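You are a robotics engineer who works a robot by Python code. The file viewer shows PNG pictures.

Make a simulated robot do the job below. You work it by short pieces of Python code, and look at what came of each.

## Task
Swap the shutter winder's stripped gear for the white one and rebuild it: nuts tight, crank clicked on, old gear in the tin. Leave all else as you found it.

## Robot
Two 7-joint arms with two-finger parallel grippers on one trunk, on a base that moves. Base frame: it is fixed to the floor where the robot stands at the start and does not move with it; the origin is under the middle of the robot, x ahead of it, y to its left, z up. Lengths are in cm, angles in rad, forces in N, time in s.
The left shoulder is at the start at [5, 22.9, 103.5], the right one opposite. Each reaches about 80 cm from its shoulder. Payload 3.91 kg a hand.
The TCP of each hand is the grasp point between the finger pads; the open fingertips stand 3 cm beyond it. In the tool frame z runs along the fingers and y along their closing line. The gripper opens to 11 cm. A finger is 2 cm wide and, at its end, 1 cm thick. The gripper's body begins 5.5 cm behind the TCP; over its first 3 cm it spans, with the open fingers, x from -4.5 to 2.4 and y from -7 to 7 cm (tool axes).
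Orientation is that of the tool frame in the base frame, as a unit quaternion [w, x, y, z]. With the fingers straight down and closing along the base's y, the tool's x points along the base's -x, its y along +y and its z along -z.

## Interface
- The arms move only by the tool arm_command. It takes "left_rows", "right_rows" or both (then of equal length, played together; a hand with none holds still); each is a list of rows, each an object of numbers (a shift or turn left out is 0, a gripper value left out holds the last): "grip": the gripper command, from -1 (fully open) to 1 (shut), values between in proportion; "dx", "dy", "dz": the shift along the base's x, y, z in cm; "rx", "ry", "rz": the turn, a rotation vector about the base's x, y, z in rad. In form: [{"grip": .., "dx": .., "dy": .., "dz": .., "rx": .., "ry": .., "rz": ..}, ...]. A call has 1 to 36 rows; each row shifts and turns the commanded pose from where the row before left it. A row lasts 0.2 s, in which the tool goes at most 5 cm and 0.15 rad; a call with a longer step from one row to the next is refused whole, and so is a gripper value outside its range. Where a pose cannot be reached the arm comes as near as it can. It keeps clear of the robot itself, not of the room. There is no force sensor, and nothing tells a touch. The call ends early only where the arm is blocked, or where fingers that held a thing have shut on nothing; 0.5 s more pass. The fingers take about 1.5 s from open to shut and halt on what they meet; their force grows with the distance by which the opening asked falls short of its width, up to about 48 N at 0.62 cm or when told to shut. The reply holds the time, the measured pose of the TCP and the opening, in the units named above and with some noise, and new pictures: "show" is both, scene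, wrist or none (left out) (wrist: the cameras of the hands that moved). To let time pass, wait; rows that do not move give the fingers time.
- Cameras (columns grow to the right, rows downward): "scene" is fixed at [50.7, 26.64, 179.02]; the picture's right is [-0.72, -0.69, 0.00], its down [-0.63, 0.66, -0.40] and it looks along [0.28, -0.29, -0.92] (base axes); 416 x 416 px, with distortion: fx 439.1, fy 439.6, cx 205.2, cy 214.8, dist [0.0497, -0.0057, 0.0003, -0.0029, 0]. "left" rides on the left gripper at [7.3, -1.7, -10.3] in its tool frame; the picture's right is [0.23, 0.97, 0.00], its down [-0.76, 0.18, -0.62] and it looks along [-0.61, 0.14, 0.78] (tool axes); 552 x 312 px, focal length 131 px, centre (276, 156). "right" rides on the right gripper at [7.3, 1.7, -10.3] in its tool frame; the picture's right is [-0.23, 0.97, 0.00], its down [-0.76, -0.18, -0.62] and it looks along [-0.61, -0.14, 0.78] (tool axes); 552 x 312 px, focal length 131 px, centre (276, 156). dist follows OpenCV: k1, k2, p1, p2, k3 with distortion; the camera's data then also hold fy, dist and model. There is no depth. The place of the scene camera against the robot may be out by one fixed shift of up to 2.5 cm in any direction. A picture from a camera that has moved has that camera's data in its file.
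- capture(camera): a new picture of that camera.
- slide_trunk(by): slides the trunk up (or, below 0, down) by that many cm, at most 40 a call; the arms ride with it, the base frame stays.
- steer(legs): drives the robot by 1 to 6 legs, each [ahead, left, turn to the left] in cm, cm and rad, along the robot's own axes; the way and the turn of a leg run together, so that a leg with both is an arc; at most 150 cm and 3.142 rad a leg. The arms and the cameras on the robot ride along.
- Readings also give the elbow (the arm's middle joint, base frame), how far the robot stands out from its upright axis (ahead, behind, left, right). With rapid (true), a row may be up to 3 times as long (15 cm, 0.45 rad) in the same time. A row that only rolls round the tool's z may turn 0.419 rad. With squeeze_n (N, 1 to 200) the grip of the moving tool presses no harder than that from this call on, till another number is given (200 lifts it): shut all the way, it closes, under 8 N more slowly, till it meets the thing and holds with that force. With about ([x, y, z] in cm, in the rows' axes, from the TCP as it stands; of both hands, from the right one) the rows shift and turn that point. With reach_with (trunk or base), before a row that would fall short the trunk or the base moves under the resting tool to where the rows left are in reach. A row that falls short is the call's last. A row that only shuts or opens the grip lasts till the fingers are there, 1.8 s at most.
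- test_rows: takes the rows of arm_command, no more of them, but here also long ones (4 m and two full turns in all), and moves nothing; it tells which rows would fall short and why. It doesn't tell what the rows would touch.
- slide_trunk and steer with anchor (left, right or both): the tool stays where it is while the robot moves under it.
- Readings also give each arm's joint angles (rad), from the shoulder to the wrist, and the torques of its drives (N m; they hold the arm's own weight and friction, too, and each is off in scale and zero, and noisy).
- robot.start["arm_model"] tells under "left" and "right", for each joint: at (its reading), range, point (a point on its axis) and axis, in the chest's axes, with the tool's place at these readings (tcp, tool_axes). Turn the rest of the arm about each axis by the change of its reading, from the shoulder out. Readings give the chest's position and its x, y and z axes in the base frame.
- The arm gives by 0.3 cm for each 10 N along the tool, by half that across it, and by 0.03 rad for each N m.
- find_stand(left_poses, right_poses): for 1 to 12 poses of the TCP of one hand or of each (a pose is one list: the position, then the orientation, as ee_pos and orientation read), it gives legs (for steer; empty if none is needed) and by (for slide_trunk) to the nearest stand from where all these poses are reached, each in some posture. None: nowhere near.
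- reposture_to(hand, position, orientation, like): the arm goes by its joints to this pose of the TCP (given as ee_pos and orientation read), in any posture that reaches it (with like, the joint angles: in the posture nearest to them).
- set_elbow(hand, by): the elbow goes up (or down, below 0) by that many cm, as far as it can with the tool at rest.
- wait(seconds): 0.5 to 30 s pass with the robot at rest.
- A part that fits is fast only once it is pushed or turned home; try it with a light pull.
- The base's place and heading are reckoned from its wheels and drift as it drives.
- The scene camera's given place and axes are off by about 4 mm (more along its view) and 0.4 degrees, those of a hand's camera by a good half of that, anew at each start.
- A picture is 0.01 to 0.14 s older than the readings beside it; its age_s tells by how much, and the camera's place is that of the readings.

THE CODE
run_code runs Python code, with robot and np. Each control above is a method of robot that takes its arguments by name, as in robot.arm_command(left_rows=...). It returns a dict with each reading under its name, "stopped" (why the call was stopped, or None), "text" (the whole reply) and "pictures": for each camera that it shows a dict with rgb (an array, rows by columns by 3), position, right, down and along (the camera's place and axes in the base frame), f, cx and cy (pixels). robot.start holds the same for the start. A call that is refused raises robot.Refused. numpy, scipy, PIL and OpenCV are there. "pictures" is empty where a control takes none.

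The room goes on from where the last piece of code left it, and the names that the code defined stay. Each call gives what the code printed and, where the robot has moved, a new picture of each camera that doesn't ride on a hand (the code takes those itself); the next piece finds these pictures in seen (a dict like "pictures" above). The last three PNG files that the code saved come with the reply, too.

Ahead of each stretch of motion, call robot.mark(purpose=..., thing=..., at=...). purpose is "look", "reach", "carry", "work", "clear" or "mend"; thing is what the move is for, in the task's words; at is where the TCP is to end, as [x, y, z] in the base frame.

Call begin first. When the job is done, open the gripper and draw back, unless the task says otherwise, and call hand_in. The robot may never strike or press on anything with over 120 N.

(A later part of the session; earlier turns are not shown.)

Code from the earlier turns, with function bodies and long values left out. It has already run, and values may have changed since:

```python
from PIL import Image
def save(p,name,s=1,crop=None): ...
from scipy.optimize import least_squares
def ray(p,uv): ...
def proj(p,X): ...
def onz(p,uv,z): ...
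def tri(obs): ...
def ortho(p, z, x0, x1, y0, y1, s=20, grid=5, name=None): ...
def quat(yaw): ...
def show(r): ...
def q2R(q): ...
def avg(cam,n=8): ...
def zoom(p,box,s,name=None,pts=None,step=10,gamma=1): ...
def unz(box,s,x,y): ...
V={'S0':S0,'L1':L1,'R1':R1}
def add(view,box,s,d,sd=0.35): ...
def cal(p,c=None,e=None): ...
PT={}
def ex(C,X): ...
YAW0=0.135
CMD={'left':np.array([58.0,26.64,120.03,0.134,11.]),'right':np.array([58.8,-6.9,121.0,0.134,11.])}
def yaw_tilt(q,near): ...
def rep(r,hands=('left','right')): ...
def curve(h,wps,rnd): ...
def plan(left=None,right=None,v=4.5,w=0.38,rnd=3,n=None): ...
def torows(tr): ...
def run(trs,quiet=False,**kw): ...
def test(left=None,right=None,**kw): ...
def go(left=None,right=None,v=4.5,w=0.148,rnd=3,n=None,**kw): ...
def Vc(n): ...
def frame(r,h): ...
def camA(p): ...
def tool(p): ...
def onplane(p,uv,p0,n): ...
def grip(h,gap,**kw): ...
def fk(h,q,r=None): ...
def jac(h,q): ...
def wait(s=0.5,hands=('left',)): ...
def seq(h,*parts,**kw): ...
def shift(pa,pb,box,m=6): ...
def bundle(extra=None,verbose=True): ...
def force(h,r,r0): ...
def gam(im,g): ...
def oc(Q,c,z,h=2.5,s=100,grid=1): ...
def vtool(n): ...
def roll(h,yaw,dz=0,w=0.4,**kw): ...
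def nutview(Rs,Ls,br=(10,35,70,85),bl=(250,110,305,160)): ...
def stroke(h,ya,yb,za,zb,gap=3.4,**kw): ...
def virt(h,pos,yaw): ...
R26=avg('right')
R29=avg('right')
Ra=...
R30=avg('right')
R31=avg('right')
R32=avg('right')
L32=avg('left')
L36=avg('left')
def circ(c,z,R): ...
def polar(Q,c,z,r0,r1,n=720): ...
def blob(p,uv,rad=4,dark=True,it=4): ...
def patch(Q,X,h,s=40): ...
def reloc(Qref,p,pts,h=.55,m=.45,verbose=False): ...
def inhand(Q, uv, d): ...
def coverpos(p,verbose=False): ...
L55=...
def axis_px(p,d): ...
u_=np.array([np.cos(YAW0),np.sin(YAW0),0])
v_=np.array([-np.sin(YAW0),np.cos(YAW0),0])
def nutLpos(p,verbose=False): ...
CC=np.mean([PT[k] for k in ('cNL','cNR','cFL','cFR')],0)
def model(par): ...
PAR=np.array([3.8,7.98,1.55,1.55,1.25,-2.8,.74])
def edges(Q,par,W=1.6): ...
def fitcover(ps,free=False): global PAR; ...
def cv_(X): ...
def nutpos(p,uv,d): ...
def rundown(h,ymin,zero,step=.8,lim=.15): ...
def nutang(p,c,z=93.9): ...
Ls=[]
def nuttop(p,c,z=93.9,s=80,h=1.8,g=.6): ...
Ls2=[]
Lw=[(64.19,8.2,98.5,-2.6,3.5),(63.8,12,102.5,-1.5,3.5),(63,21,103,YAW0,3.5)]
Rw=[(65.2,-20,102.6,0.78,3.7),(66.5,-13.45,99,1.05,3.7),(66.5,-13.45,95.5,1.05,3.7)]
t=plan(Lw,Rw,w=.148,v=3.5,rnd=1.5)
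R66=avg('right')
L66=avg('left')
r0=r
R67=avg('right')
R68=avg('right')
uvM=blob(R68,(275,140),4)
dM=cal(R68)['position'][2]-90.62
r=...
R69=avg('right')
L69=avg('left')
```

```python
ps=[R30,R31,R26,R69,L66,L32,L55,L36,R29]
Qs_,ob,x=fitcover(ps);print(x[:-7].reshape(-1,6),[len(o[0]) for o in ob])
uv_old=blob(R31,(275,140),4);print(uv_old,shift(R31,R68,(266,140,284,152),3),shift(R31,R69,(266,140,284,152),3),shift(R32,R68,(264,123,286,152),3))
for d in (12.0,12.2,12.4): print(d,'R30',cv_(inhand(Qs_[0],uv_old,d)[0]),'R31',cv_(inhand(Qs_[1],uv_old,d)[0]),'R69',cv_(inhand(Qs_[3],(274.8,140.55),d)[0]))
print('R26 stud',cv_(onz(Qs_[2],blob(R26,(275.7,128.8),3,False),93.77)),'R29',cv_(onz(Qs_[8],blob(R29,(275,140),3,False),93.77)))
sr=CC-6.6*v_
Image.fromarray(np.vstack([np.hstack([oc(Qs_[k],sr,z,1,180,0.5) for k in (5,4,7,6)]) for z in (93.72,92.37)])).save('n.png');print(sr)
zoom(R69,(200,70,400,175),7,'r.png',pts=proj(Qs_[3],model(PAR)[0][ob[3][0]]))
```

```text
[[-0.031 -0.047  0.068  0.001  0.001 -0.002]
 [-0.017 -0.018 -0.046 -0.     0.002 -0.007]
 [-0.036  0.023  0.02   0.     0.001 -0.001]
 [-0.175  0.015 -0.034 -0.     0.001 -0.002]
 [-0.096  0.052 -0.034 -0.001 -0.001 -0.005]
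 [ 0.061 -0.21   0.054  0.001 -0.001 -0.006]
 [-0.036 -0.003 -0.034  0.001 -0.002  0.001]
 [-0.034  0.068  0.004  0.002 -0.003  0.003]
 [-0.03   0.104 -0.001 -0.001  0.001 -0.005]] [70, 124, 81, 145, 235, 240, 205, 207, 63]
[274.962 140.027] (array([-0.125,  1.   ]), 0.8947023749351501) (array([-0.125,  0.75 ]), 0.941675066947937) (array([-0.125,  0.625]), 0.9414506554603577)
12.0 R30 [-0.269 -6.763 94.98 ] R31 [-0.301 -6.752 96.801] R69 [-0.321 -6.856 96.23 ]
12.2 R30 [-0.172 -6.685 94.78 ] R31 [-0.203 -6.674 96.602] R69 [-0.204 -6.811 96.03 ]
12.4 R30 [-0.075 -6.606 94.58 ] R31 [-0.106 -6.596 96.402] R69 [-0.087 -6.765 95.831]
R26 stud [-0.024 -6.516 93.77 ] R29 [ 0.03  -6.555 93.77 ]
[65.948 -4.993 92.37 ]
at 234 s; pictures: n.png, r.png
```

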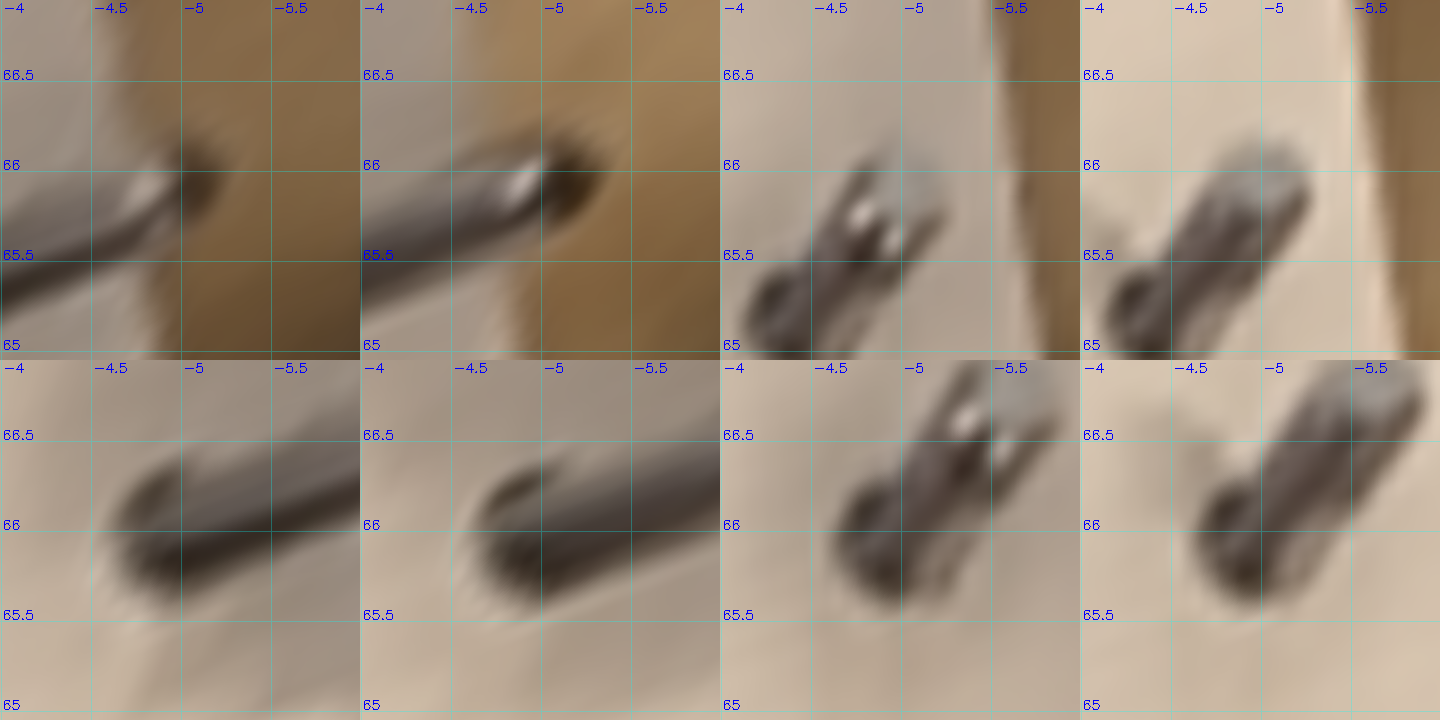

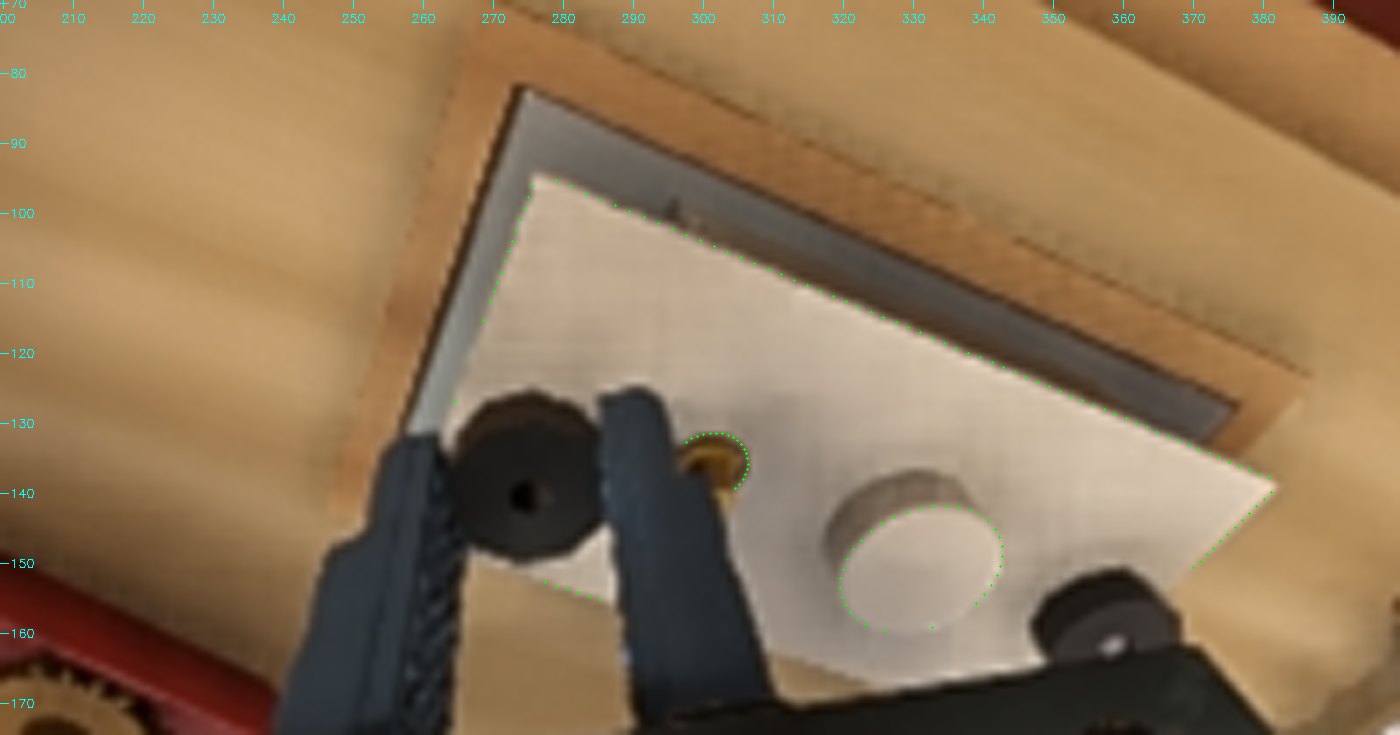

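```python
STR=np.array([0.0,-6.6]);uvM=np.array([274.8,140.55]);dM=12.45
r=go(None,[(65.95,-4.82,97.4)],v=.25);rM0=r
R70=avg('right');X=nutpos(R70,uvM,dM);e=X[:2]-STR;print(X,e)
if np.linalg.norm(e)<.075:
    for z in (96.75,96.1):
        r=go(None,[(None,None,z)],v=.25);F=force('right',r,rM0)
        R71=avg('right',5);X=nutpos(R71,uvM,dM);print('  F',F,X,X[:2]-STR,shift(R69,R71,(264,123,286,152),3))
        if F[2]>3: break
    L71=avg('left')
    nutview((L69,L71),(R69,R71),br=(40,30,110,90))
```

```text
t 235.3 stopped None chest [24.57, 1.76, 113.41]
  right cmd [65.95  -4.82  97.4    0.736  0.   ] err [ 0.   -0.07  0.06] yawerr 0.001 tilt [ 0.003 -0.001] gap 2.47 
     q [1.812, 0.656, -1.751, 1.979, -1.408, 1.466, -2.447] tq [10.83, -0.6, 6.29, -0.98, -0.06, -0.06, 0.03]
[ 0.253 -6.06  94.594] [0.253 0.54 ]
at 235 s; pictures: scene
```

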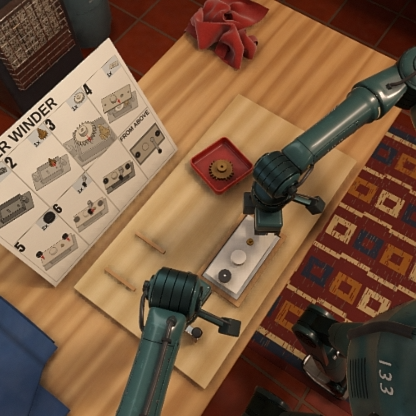

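```python
def fit1(p,e0=None,Ws=(1.8,1.4,1.2)):
    e=np.zeros(6) if e0 is None else e0.copy()
    for W in Ws:
        i,uv,n=edges(cal(p,None,e),PAR,W);Pn=model(PAR)[0][i]
        s=least_squares(lambda e:np.r_[((proj(cal(p,None,e),Pn)-uv)*n).sum(1)/.4,e/np.array([.15]*3+[.004]*3)],e,loss='cauchy',f_scale=1.2,x_scale=[.1]*3+[.004]*3);e=s.x
    return cal(p,None,e),e,Pn,(np.abs(s.fun[:-6])<1).sum()
def fitbest(p):
    c=[fit1(p,np.array([a,b,0,0,0,0.])) for a in (-.15,0,.15) for b in (-.15,0,.15)]
    return max(c,key=lambda t:t[3]-(t[1][:3]**2).sum()/.15**2)
def nutpos(p,uv,d): return cv_(inhand(fitbest(p)[0],uv,d)[0])
Q69=Qs_[3]
PR=[PT['cNR'],PT['bNR'],PT['cNL'],PT['bNL'],PT['knob']-1.1*(u_+v_),PT['knob']+1.1*(-u_+v_)]
Q,e,Pn,n=fitbest(R70);print(e,n,cv_(inhand(Q,uvM,dM)[0]),nutpos(R69,uvM,dM),cv_(inhand(reloc(Q69,R70,PR,verbose=True),uvM,dM)[0]))
zoom(R70,(200,70,400,175),7,'r.png',pts=proj(Q,Pn))
```

```text
n 6 e [-0.308  0.028 -0.057 -0.001 -0.001  0.   ] res [-0.   -0.22 -0.    0.12  0.   -0.11  0.03  0.   -0.7  -0.02  0.17  0.48] ncc [0.99 0.99 0.99 0.99 0.99 0.99]
[-0.348  0.027 -0.009 -0.     0.002  0.   ] 137 [ 0.053 -6.671 95.429] [-0.057 -6.753 95.779] [ 0.031 -6.675 95.471]
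at 235 s; pictures: r.png
```

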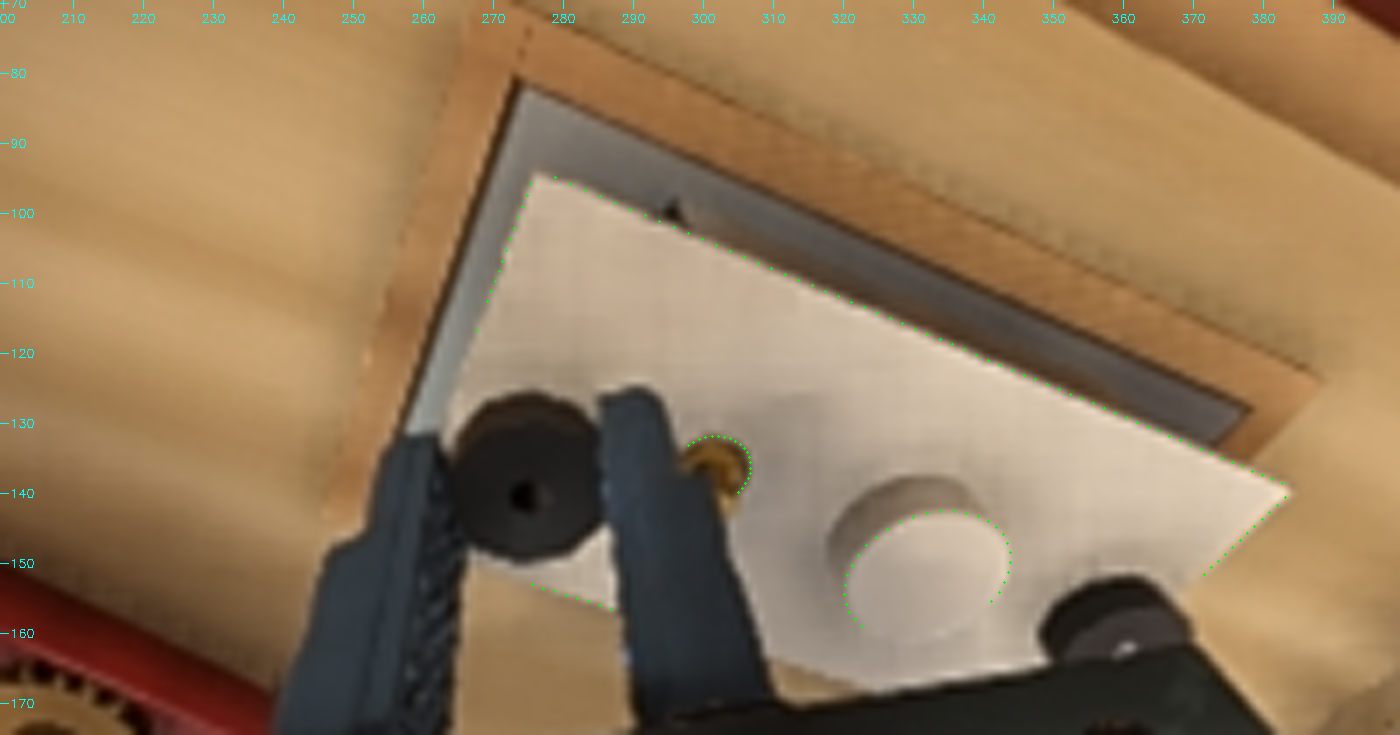

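```python
for z in (96.8,96.1):
    r=go(None,[(65.92,-4.78,97.25),(65.92,-4.78,z)] if z>96.5 else [(None,None,z)],v=.25,rnd=0);F=force('right',r,rM0)
    R71=avg('right',5);X=nutpos(R71,uvM,dM);print('  F',F,X,X[:2]-STR,shift(R69,R71,(264,123,286,152),3))
    if F[2]>3: break
L71=avg('left')
nutview((L69,L71),(R69,R71),br=(40,30,110,90))
```

```text
t 236.4 stopped None chest [24.59, 1.74, 113.41]
  right cmd [65.92  -4.78  96.8    0.736  0.   ] err [-0.07 -0.16  0.07] yawerr -0.001 tilt [ 0.    -0.006] gap 2.47 
     q [1.801, 0.656, -1.758, 1.984, -1.424, 1.457, -2.438] tq [10.03, -1.65, 6.18, -0.3, 0.4, -0.28, 0.03]
  F [ 2.185 -1.631  1.194] [-0.011 -6.658 94.84 ] [-0.011 -0.058] (array([-0.125,  0.   ]), 0.9918807744979858)
t 237.4 stopped None chest [24.58, 1.72, 113.41]
  right cmd [65.92  -4.78  96.1    0.736  0.   ] err [ 0.03 -0.11  0.15] yawerr 0.001 tilt [-0.001  0.002] gap 2.47 
     q [1.787, 0.653, -1.765, 1.979, -1.435, 1.449, -2.443] tq [11.38, -1.61, 6.82, -0.77, -0.05, -0.52, 0.1]
  F [-0.018 -2.528 -0.644] [ 0.065 -6.687 94.17 ] [ 0.065 -0.087] (array([-0.125, -0.125]), 0.9790395498275757)
at 237 s; pictures: scene, r.png, l.png
```

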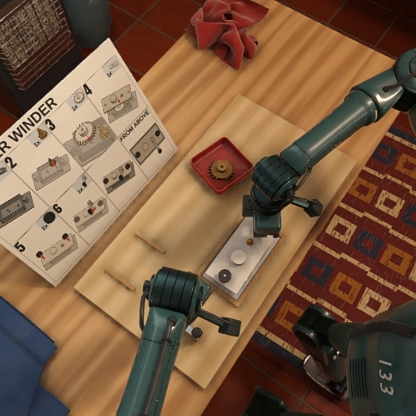

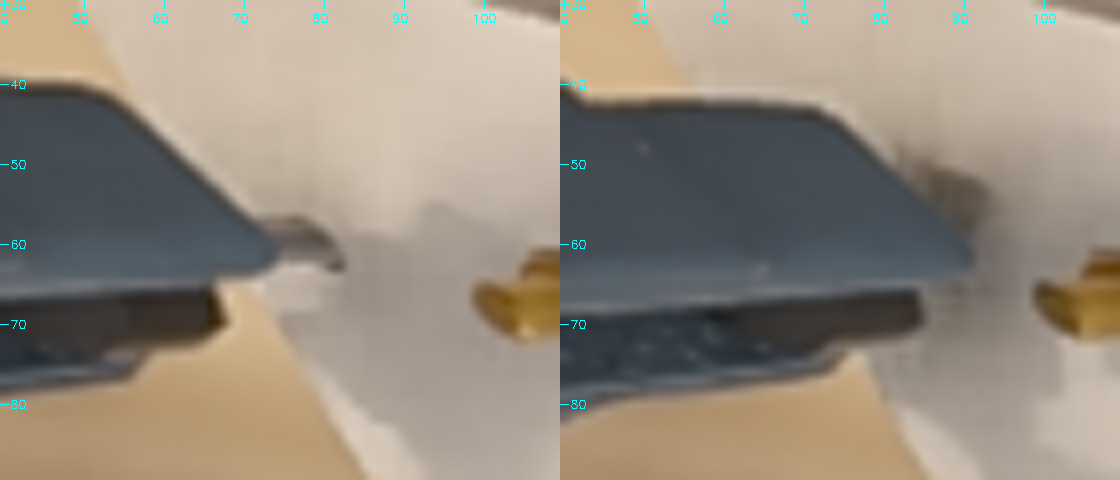

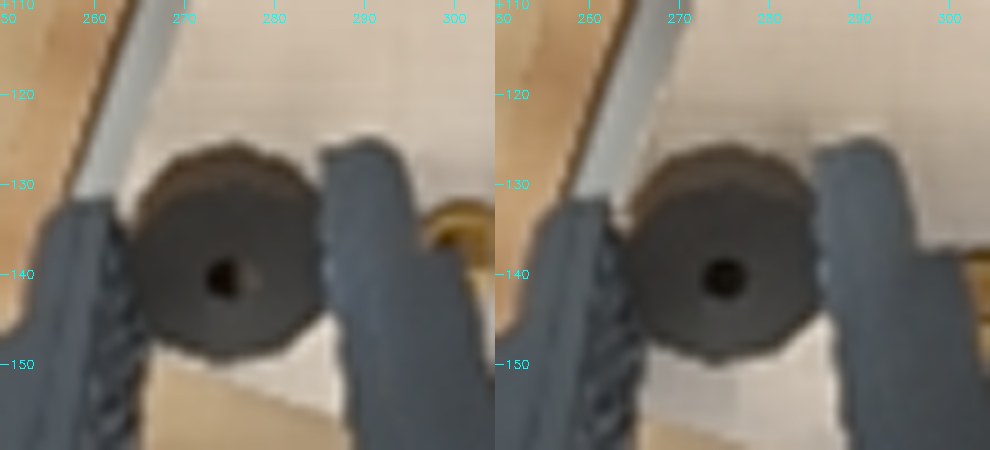

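```python
robot.mark(purpose='work',thing='right nut',at=[65.92,-4.9,95.8])
r=go(None,[(65.92,-4.88,95.9)]);print(force('right',r,rM0))
R72=avg('right',5);print(nutpos(R72,uvM,dM))
r=roll('right',-4.605,-0.05,w=.36);print(force('right',r,rM0));tinR=5.341
R73=avg('right');L73=avg('left');print(nutpos(R73,uvM,dM))
nutview((L71,L73),(R72,R73),br=(40,30,110,90))
```

```text
t 237.8 stopped None chest [24.55, 1.77, 113.42]
  right cmd [65.92  -4.88  95.9    0.736  0.   ] err [ 0.02 -0.01  0.35] yawerr 0.001 tilt [0. 0.] gap 2.47 
     q [1.787, 0.654, -1.765, 1.979, -1.436, 1.449, -2.443] tq [8.83, -0.64, 5.42, -0.34, -0.03, -0.54, 0.01]
[ 0.083 -2.212  5.153]
[ 0.064 -6.691 94.184]
t 241.4 stopped None chest [24.48, 1.61, 113.46]
  right cmd [65.92  -4.88  95.85  -4.605  0.   ] err [0.02 0.02 0.37] yawerr -0.003 tilt [-0.001 -0.004] gap 2.47 
     q [2.056, 0.572, -2.08, 1.984, -1.278, 1.213, 2.852] tq [10.25, -1.31, 5.15, -1.17, 0.24, -0.21, 0.08]
[ 0.423 -0.746  2.669]
Traceback (most recent call last):
  File "code79", line 6, in <module>
    R73=avg('right');L73=avg('left');print(nutpos(R73,uvM,dM))
                                           ~~~~~~^^^^^^^^^^^^
  File "code77", line 11, in nutpos
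    def nutpos(p,uv,d): return cv_(inhand(fitbest(p)[0],uv,d)[0])
                                          ~~~~~~~^^^
  File "code77", line 9, in fitbest
    c=[fit1(p,np.array([a,b,0,0,0,0.])) for a in (-.15,0,.15) for b in (-.15,0,.15)]
       ~~~~^^^^^^^^^^^^^^^^^^^^^^^^^^^^
  File "code77", line 5, in fit1
    i,uv,n=edges(cal(p,None,e),PAR,W);Pn=model(PAR)[0][i]
                                         ~~~~~~~~~~~~~^^^
IndexError: arrays used as indices must be of integer (or boolean) type
at 241 s; pictures: scene
```

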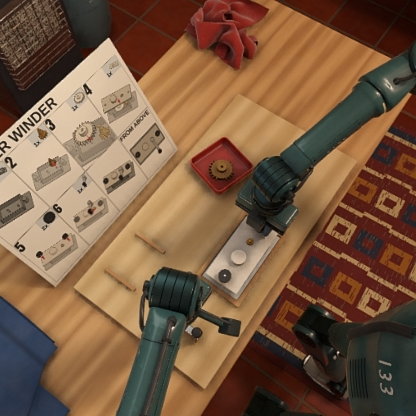

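```python
nutview((L66,L71,L73),(R72,R73,Ra),br=(40,30,105,90))
```

```text
at 241 s; pictures: r.png, l.png
```

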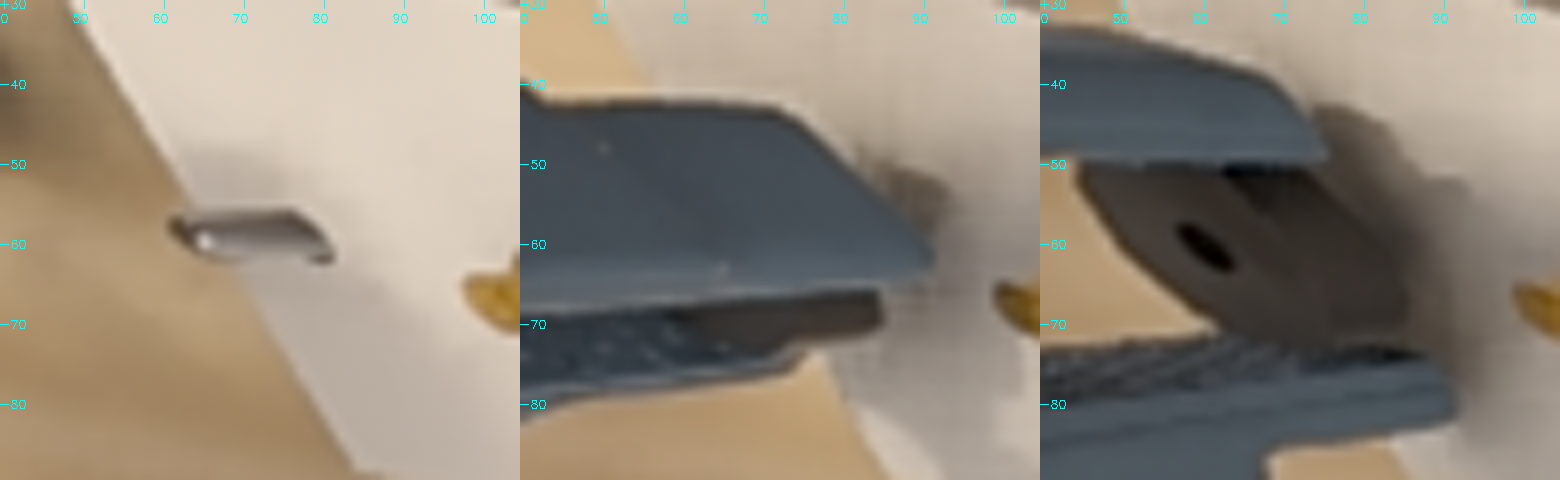

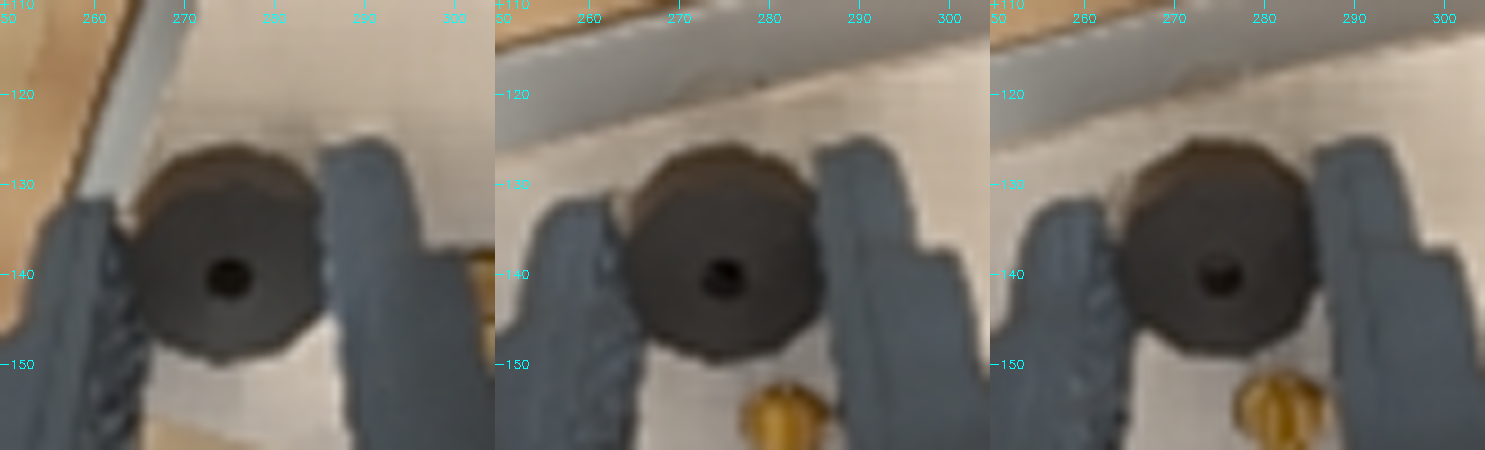

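```python
za=96.1;Rs=[];Lsd=[]
for i in range(3):
    ra,r,Ra2=stroke('right',1.05,-4.605,za,za-.17,gap=3.3,squeeze_n=22);za-=.1;tinR+=5.655
    Rs.append(avg('right',5));Lsd.append(avg('left',5));F=force('right',r,rM0)
    d=shift(L73,Lsd[-1],(44,52,70,70))[0]-shift(L73,Lsd[-1],(95,56,165,95))[0]
    print('turns',tinR/6.283,F,'tq7',r['right_joint torques'][6],'sunk px',d)
    if r['stopped'] or abs(r['right_joint torques'][6])>.25 or np.abs(F).max()>14 or d[0]<.3*(i+1): break
nutview(Lsd,Rs,br=(40,30,105,90))
```

```text
t 246.3 stopped None chest [24.51, 1.6, 113.46]
  right cmd [65.92 -4.88 96.1   1.05  0.  ] err [-0.03 -0.04  0.15] yawerr -0.003 tilt [ 0.    -0.004] gap 2.5 
     q [1.785, 0.656, -1.759, 1.986, -1.442, 1.452, -2.749] tq [10.6, -1.18, 6.78, -0.04, 0.32, -0.37, 0.06]
t 249.7 stopped None chest [24.5, 1.62, 113.48]
  right cmd [65.92  -4.88  95.93  -4.605  0.   ] err [-0.08  0.09  0.22] yawerr -0.005 tilt [ 0.001 -0.001] gap 2.5 
     q [2.047, 0.579, -2.072, 1.986, -1.283, 1.218, 2.857] tq [11.03, -0.38, 5.85, -1.49, 0.04, -0.09, 0.02]
turns 1.750119369727837 [-0.318  0.142  0.1  ] tq7 0.02 sunk px [ 0.75  -0.125]
t 255.1 stopped None chest [24.49, 1.62, 113.51]
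  right cmd [65.92 -4.88 96.    1.05  0.  ] err [-0.06  0.07  0.12] yawerr -0.005 tilt [0.003 0.002] gap 2.5 
     q [1.77, 0.66, -1.745, 1.983, -1.445, 1.459, -2.754] tq [11.26, -0.46, 6.46, -0.63, -0.05, 0.0, 0.05]
t 258.5 stopped None chest [24.47, 1.6, 113.46]
  right cmd [65.92  -4.88  95.83  -4.605  0.   ] err [ 0.01 -0.1   0.18] yawerr -0.001 tilt [0.001 0.001] gap 2.5 
     q [2.039, 0.581, -2.066, 1.981, -1.283, 1.223, 2.848] tq [11.56, -1.2, 6.16, -1.93, -0.17, -0.52, 0.09]
turns 2.6501671176189716 [-1.757 -1.973  0.356] tq7 0.09 sunk px [2.125 0.125]
t 263.7 stopped None chest [24.49, 1.62, 113.41]
  right cmd [65.92 -4.88 95.9   1.05  0.  ] err [-0.1  -0.05  0.23] yawerr -0.003 tilt [0.002 0.001] gap 2.5 
     q [1.773, 0.661, -1.749, 1.983, -1.442, 1.457, -2.754] tq [11.18, -0.13, 6.29, -0.95, -0.02, 0.01, 0.01]
t 267.1 stopped None chest [24.47, 1.62, 113.44]
  right cmd [65.92  -4.88  95.73  -4.605  0.   ] err [-0.04 -0.12  0.3 ] yawerr -0.005 tilt [-0.001  0.001] gap 2.5 
     q [2.037, 0.581, -2.063, 1.983, -1.286, 1.229, 2.857] tq [10.23, -1.26, 4.85, -1.14, 0.09, -0.1, 0.08]
turns 3.5502148655101067 [ 0.005 -0.101  3.155] tq7 0.08 sunk px [ 2.875 -0.125]
at 267 s; pictures: scene, r.png, l.png
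```

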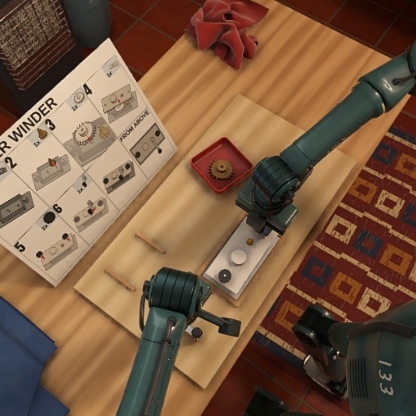

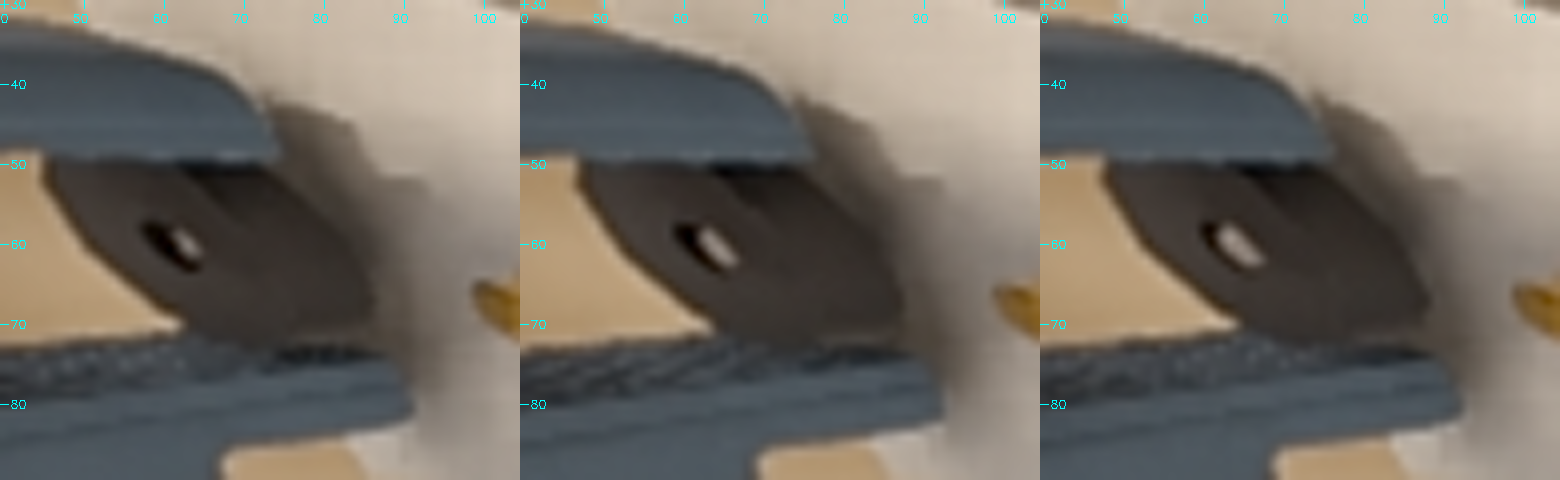

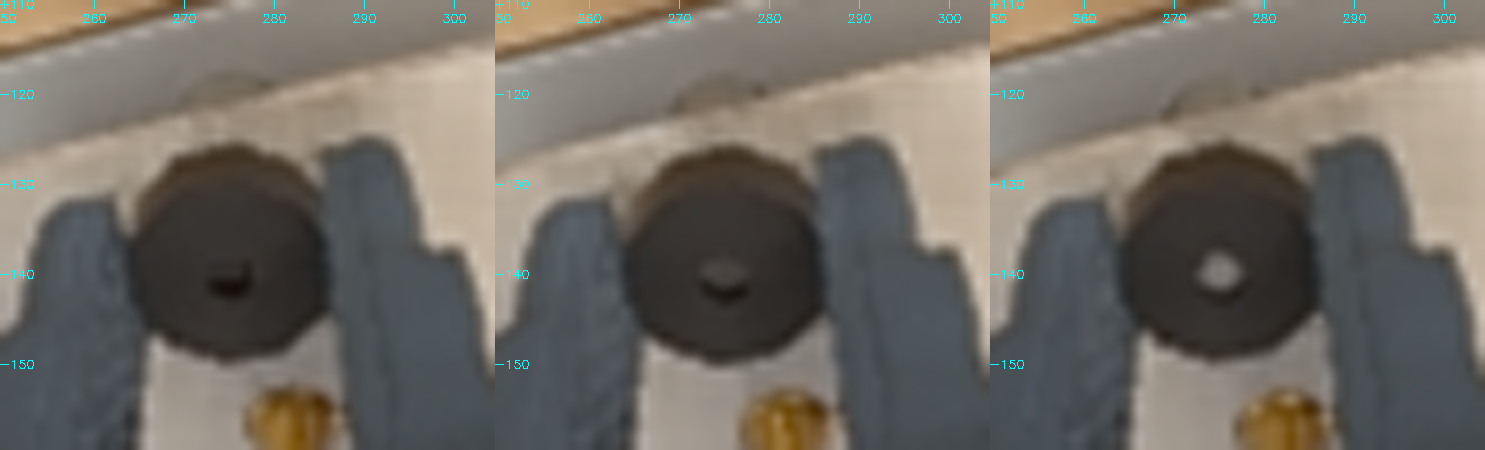

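```python
ra=seq('right',('g',3.3),('h',1),('m',[(None,None,95.7,1.05)],dict(w=.41)),('g',0),('h',1),squeeze_n=200)
r=roll('right',1.05-2.6,-.04,w=.4);tinR+=2.6
def tqs(h,r,zero):
    y=CMD[h][3];tq=r[h+'_joint torques'][6]-zero
    print('yaw %.2f tq %.2f gap %.2f yawerr %.3f'%(y,tq,r[h+'_finger_gap'],yaw_tilt(r[h+'_orientation'],y)[0]-y),r['stopped']);return tq
Rs=[];tq=tqs('right',r,.05)
while abs(tq)<.2 and r['right_finger_gap']<2.54 and CMD['right'][3]>-4.2 and not r['stopped']:
    r=roll('right',CMD['right'][3]-.35,-.005,quiet=True);tinR+=.35;tq=tqs('right',r,.05);Rs.append(avg('right',6))
print(tinR/6.283);rep(r,['right'])
L74=avg('left')
Image.fromarray(np.hstack([nuttop(p,PT['studR'],s=105) for p in Rs[-4:]])).save('n.png')
```

```text
t 271.9 stopped None chest [24.49, 1.62, 113.5]
  right cmd [65.92 -4.88 95.7   1.05  0.  ] err [-0.13 -0.04  0.14] yawerr -0.005 tilt [0.004 0.   ] gap 2.48 
     q [1.759, 0.663, -1.742, 1.986, -1.456, 1.457, -2.751] tq [10.97, -0.31, 6.41, -0.78, 0.03, -0.03, 0.06]
t 273.9 stopped None chest [24.49, 1.62, 113.5]
  right cmd [65.92 -4.88 95.66 -1.55  0.  ] err [-0.14 -0.04  0.14] yawerr -0.001 tilt [-0.001 -0.001] gap 2.48 
     q [1.85, 0.642, -1.85, 1.986, -1.41, 1.386, -0.157] tq [11.0, -0.3, 6.45, -1.29, 0.15, 0.02, 0.07]
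yaw -1.55 tq 0.02 gap 2.48 yawerr -0.001 None
yaw -1.90 tq 0.20 gap 2.48 yawerr -0.002 None
4.019735795002388
t 274.7 stopped None chest [24.62, 1.56, 113.59]
  right cmd [65.92  -4.88  95.655 -1.9    0.   ] err [-0.15  -0.04   0.135] yawerr -0.002 tilt [-0.002 -0.001] gap 2.48 
     q [1.873, 0.635, -1.878, 1.986, -1.398, 1.367, 0.19] tq [11.47, -1.35, 7.1, -0.72, 0.45, -0.22, 0.25]
at 275 s; pictures: scene, n.png
```

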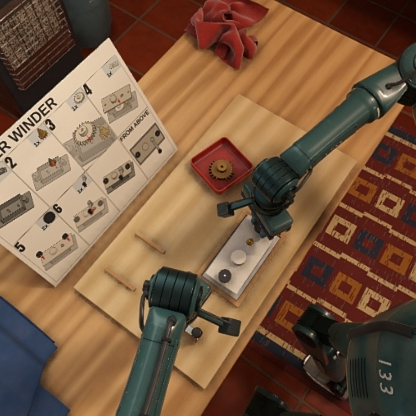

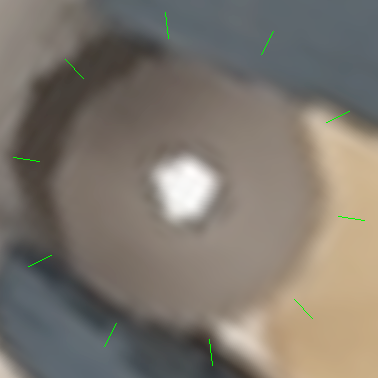

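```python
for i in range(7):
    r=roll('right',CMD['right'][3]-.15,quiet=True);tq=tqs('right',r,.05);Rs.append(avg('right',6))
    if abs(tq)>.58 or r['stopped']: break
rep(r,['right'])
L75=avg('left')
ims=[nuttop(p,PT['studR'],s=100) for p in Rs[-8:]];ims+=[ims[0]*0]*(8-len(ims))
Image.fromarray(np.vstack([np.hstack(ims[:4]),np.hstack(ims[4:])])).save('n.png')
zoom(L75,(0,0,300,170),5,'l.png')
```

```text
yaw -2.05 tq 0.17 gap 2.48 yawerr -0.000 None
yaw -2.20 tq 0.37 gap 2.48 yawerr 0.008 None
yaw -2.35 tq 0.49 gap 2.49 yawerr 0.014 None
yaw -2.50 tq 0.62 gap 2.49 yawerr 0.014 None
t 277.0 stopped None chest [24.6, 1.58, 113.6]
  right cmd [65.92  -4.88  95.655 -2.5    0.   ] err [-0.12  -0.02   0.135] yawerr 0.014 tilt [-0.002 -0.001] gap 2.49 
     q [1.899, 0.628, -1.909, 1.983, -1.379, 1.342, 0.766] tq [11.01, -0.4, 6.04, -1.58, 0.18, -0.06, 0.67]
at 277 s; pictures: scene, n.png, l.png
```

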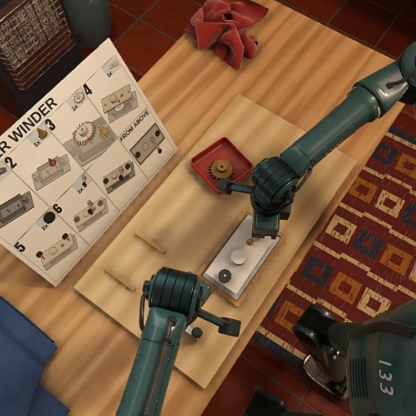

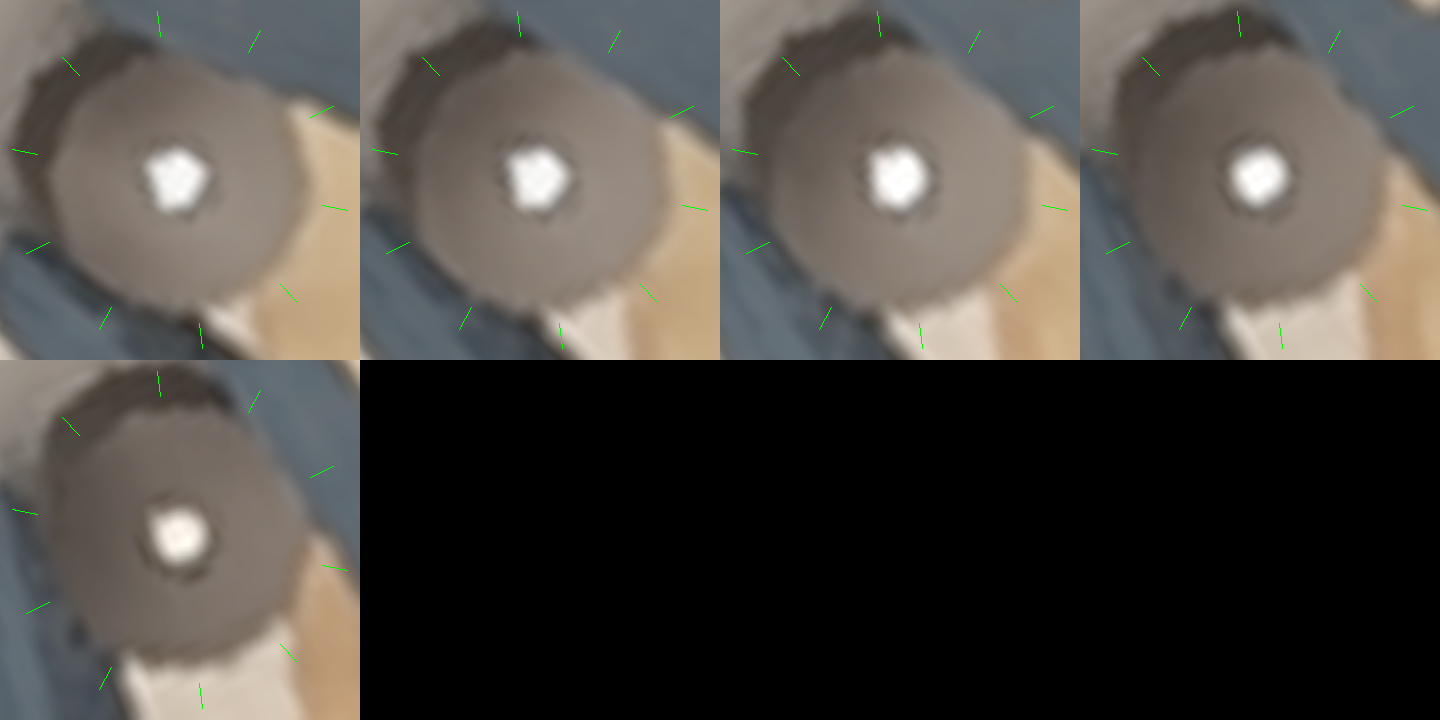

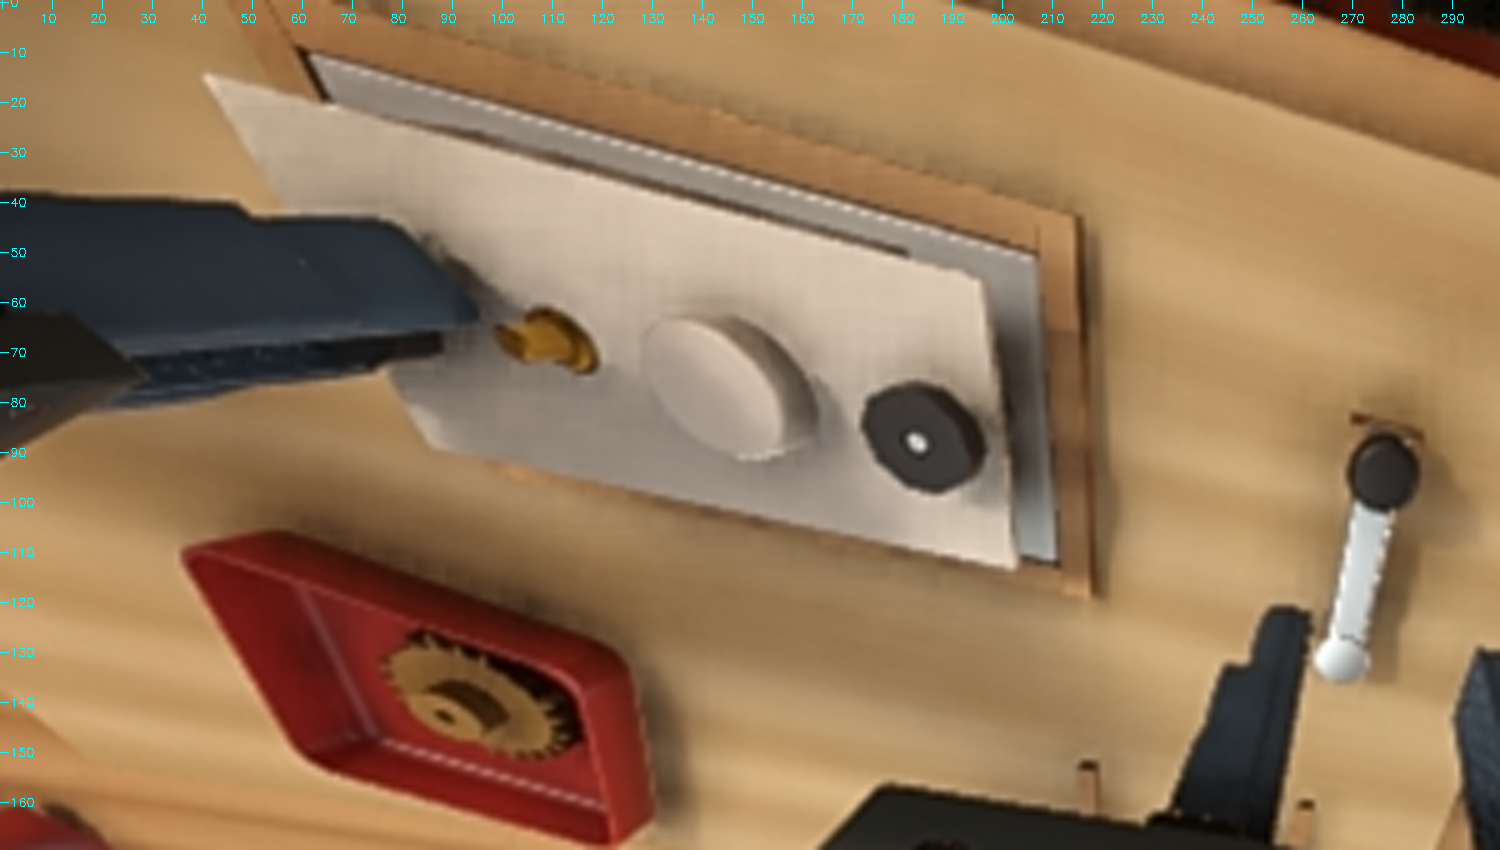

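```python
robot.mark(purpose='clear',thing='right nut',at=[58,-27,107])
r=seq('right',('g',3.4),('h',1))
Q=cal(L75);print(onz(Q,unz((0,0),5,1342,661),91.9))
robot.mark(purpose='reach',thing='crank',at=[67.46,21.11,93.5])
Rw=[(65.92,-4.88,101,-2.5,3.4),(58,-27,107,-2.9,11)]
Lw=[(67.48,21.15,100,YAW0,3.5),(67.48,21.15,96.0,YAW0,3.5)]
r=go(Lw,Rw,v=3.5,rnd=2.5)
L76=avg('left');V['L76']=L76;R76=avg('right');V['R76']=R76;S76=avg('scene')
zoom(L76,(150,30,340,190),7,'l.png');zoom(R76,(0,0,190,125),8,'r.png')
```

```text
t 277.7 stopped None chest [24.59, 1.58, 113.6]
  right cmd [65.92  -4.88  95.655 -2.5    3.4  ] err [ 0.03  -0.16   0.075] yawerr -0.005 tilt [-0.002 -0.001] gap 3.37 
     q [1.899, 0.628, -1.909, 1.983, -1.379, 1.342, 0.784] tq [11.34, -0.76, 6.4, -1.13, -0.02, -0.03, 0.08]
[67.26  21.187 91.9  ]
t 280.2 stopped None chest [24.49, 1.7, 113.46]
  left cmd [67.48  21.15  96.     0.135  3.5  ] err [-0.11  0.09 -0.27] yawerr -0.001 tilt [0.002 0.   ] gap 3.57 
     q [1.84, 0.625, -1.869, 1.798, 1.754, -1.389, 1.126] tq [12.44, -0.68, 6.24, -1.28, 0.08, 0.0, 0.08]
  right cmd [ 58.  -27.  107.   -2.9  11. ] err [ 0.   -0.11  0.2 ] yawerr -0.003 tilt [0. 0.] gap 10.95 
     q [2.262, 1.457, -1.789, 2.274, -1.196, 1.873, 0.761] tq [4.77, -5.33, 5.24, -1.97, 0.03, 0.08, 0.06]
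at 280 s; pictures: scene, l.png, r.png
```

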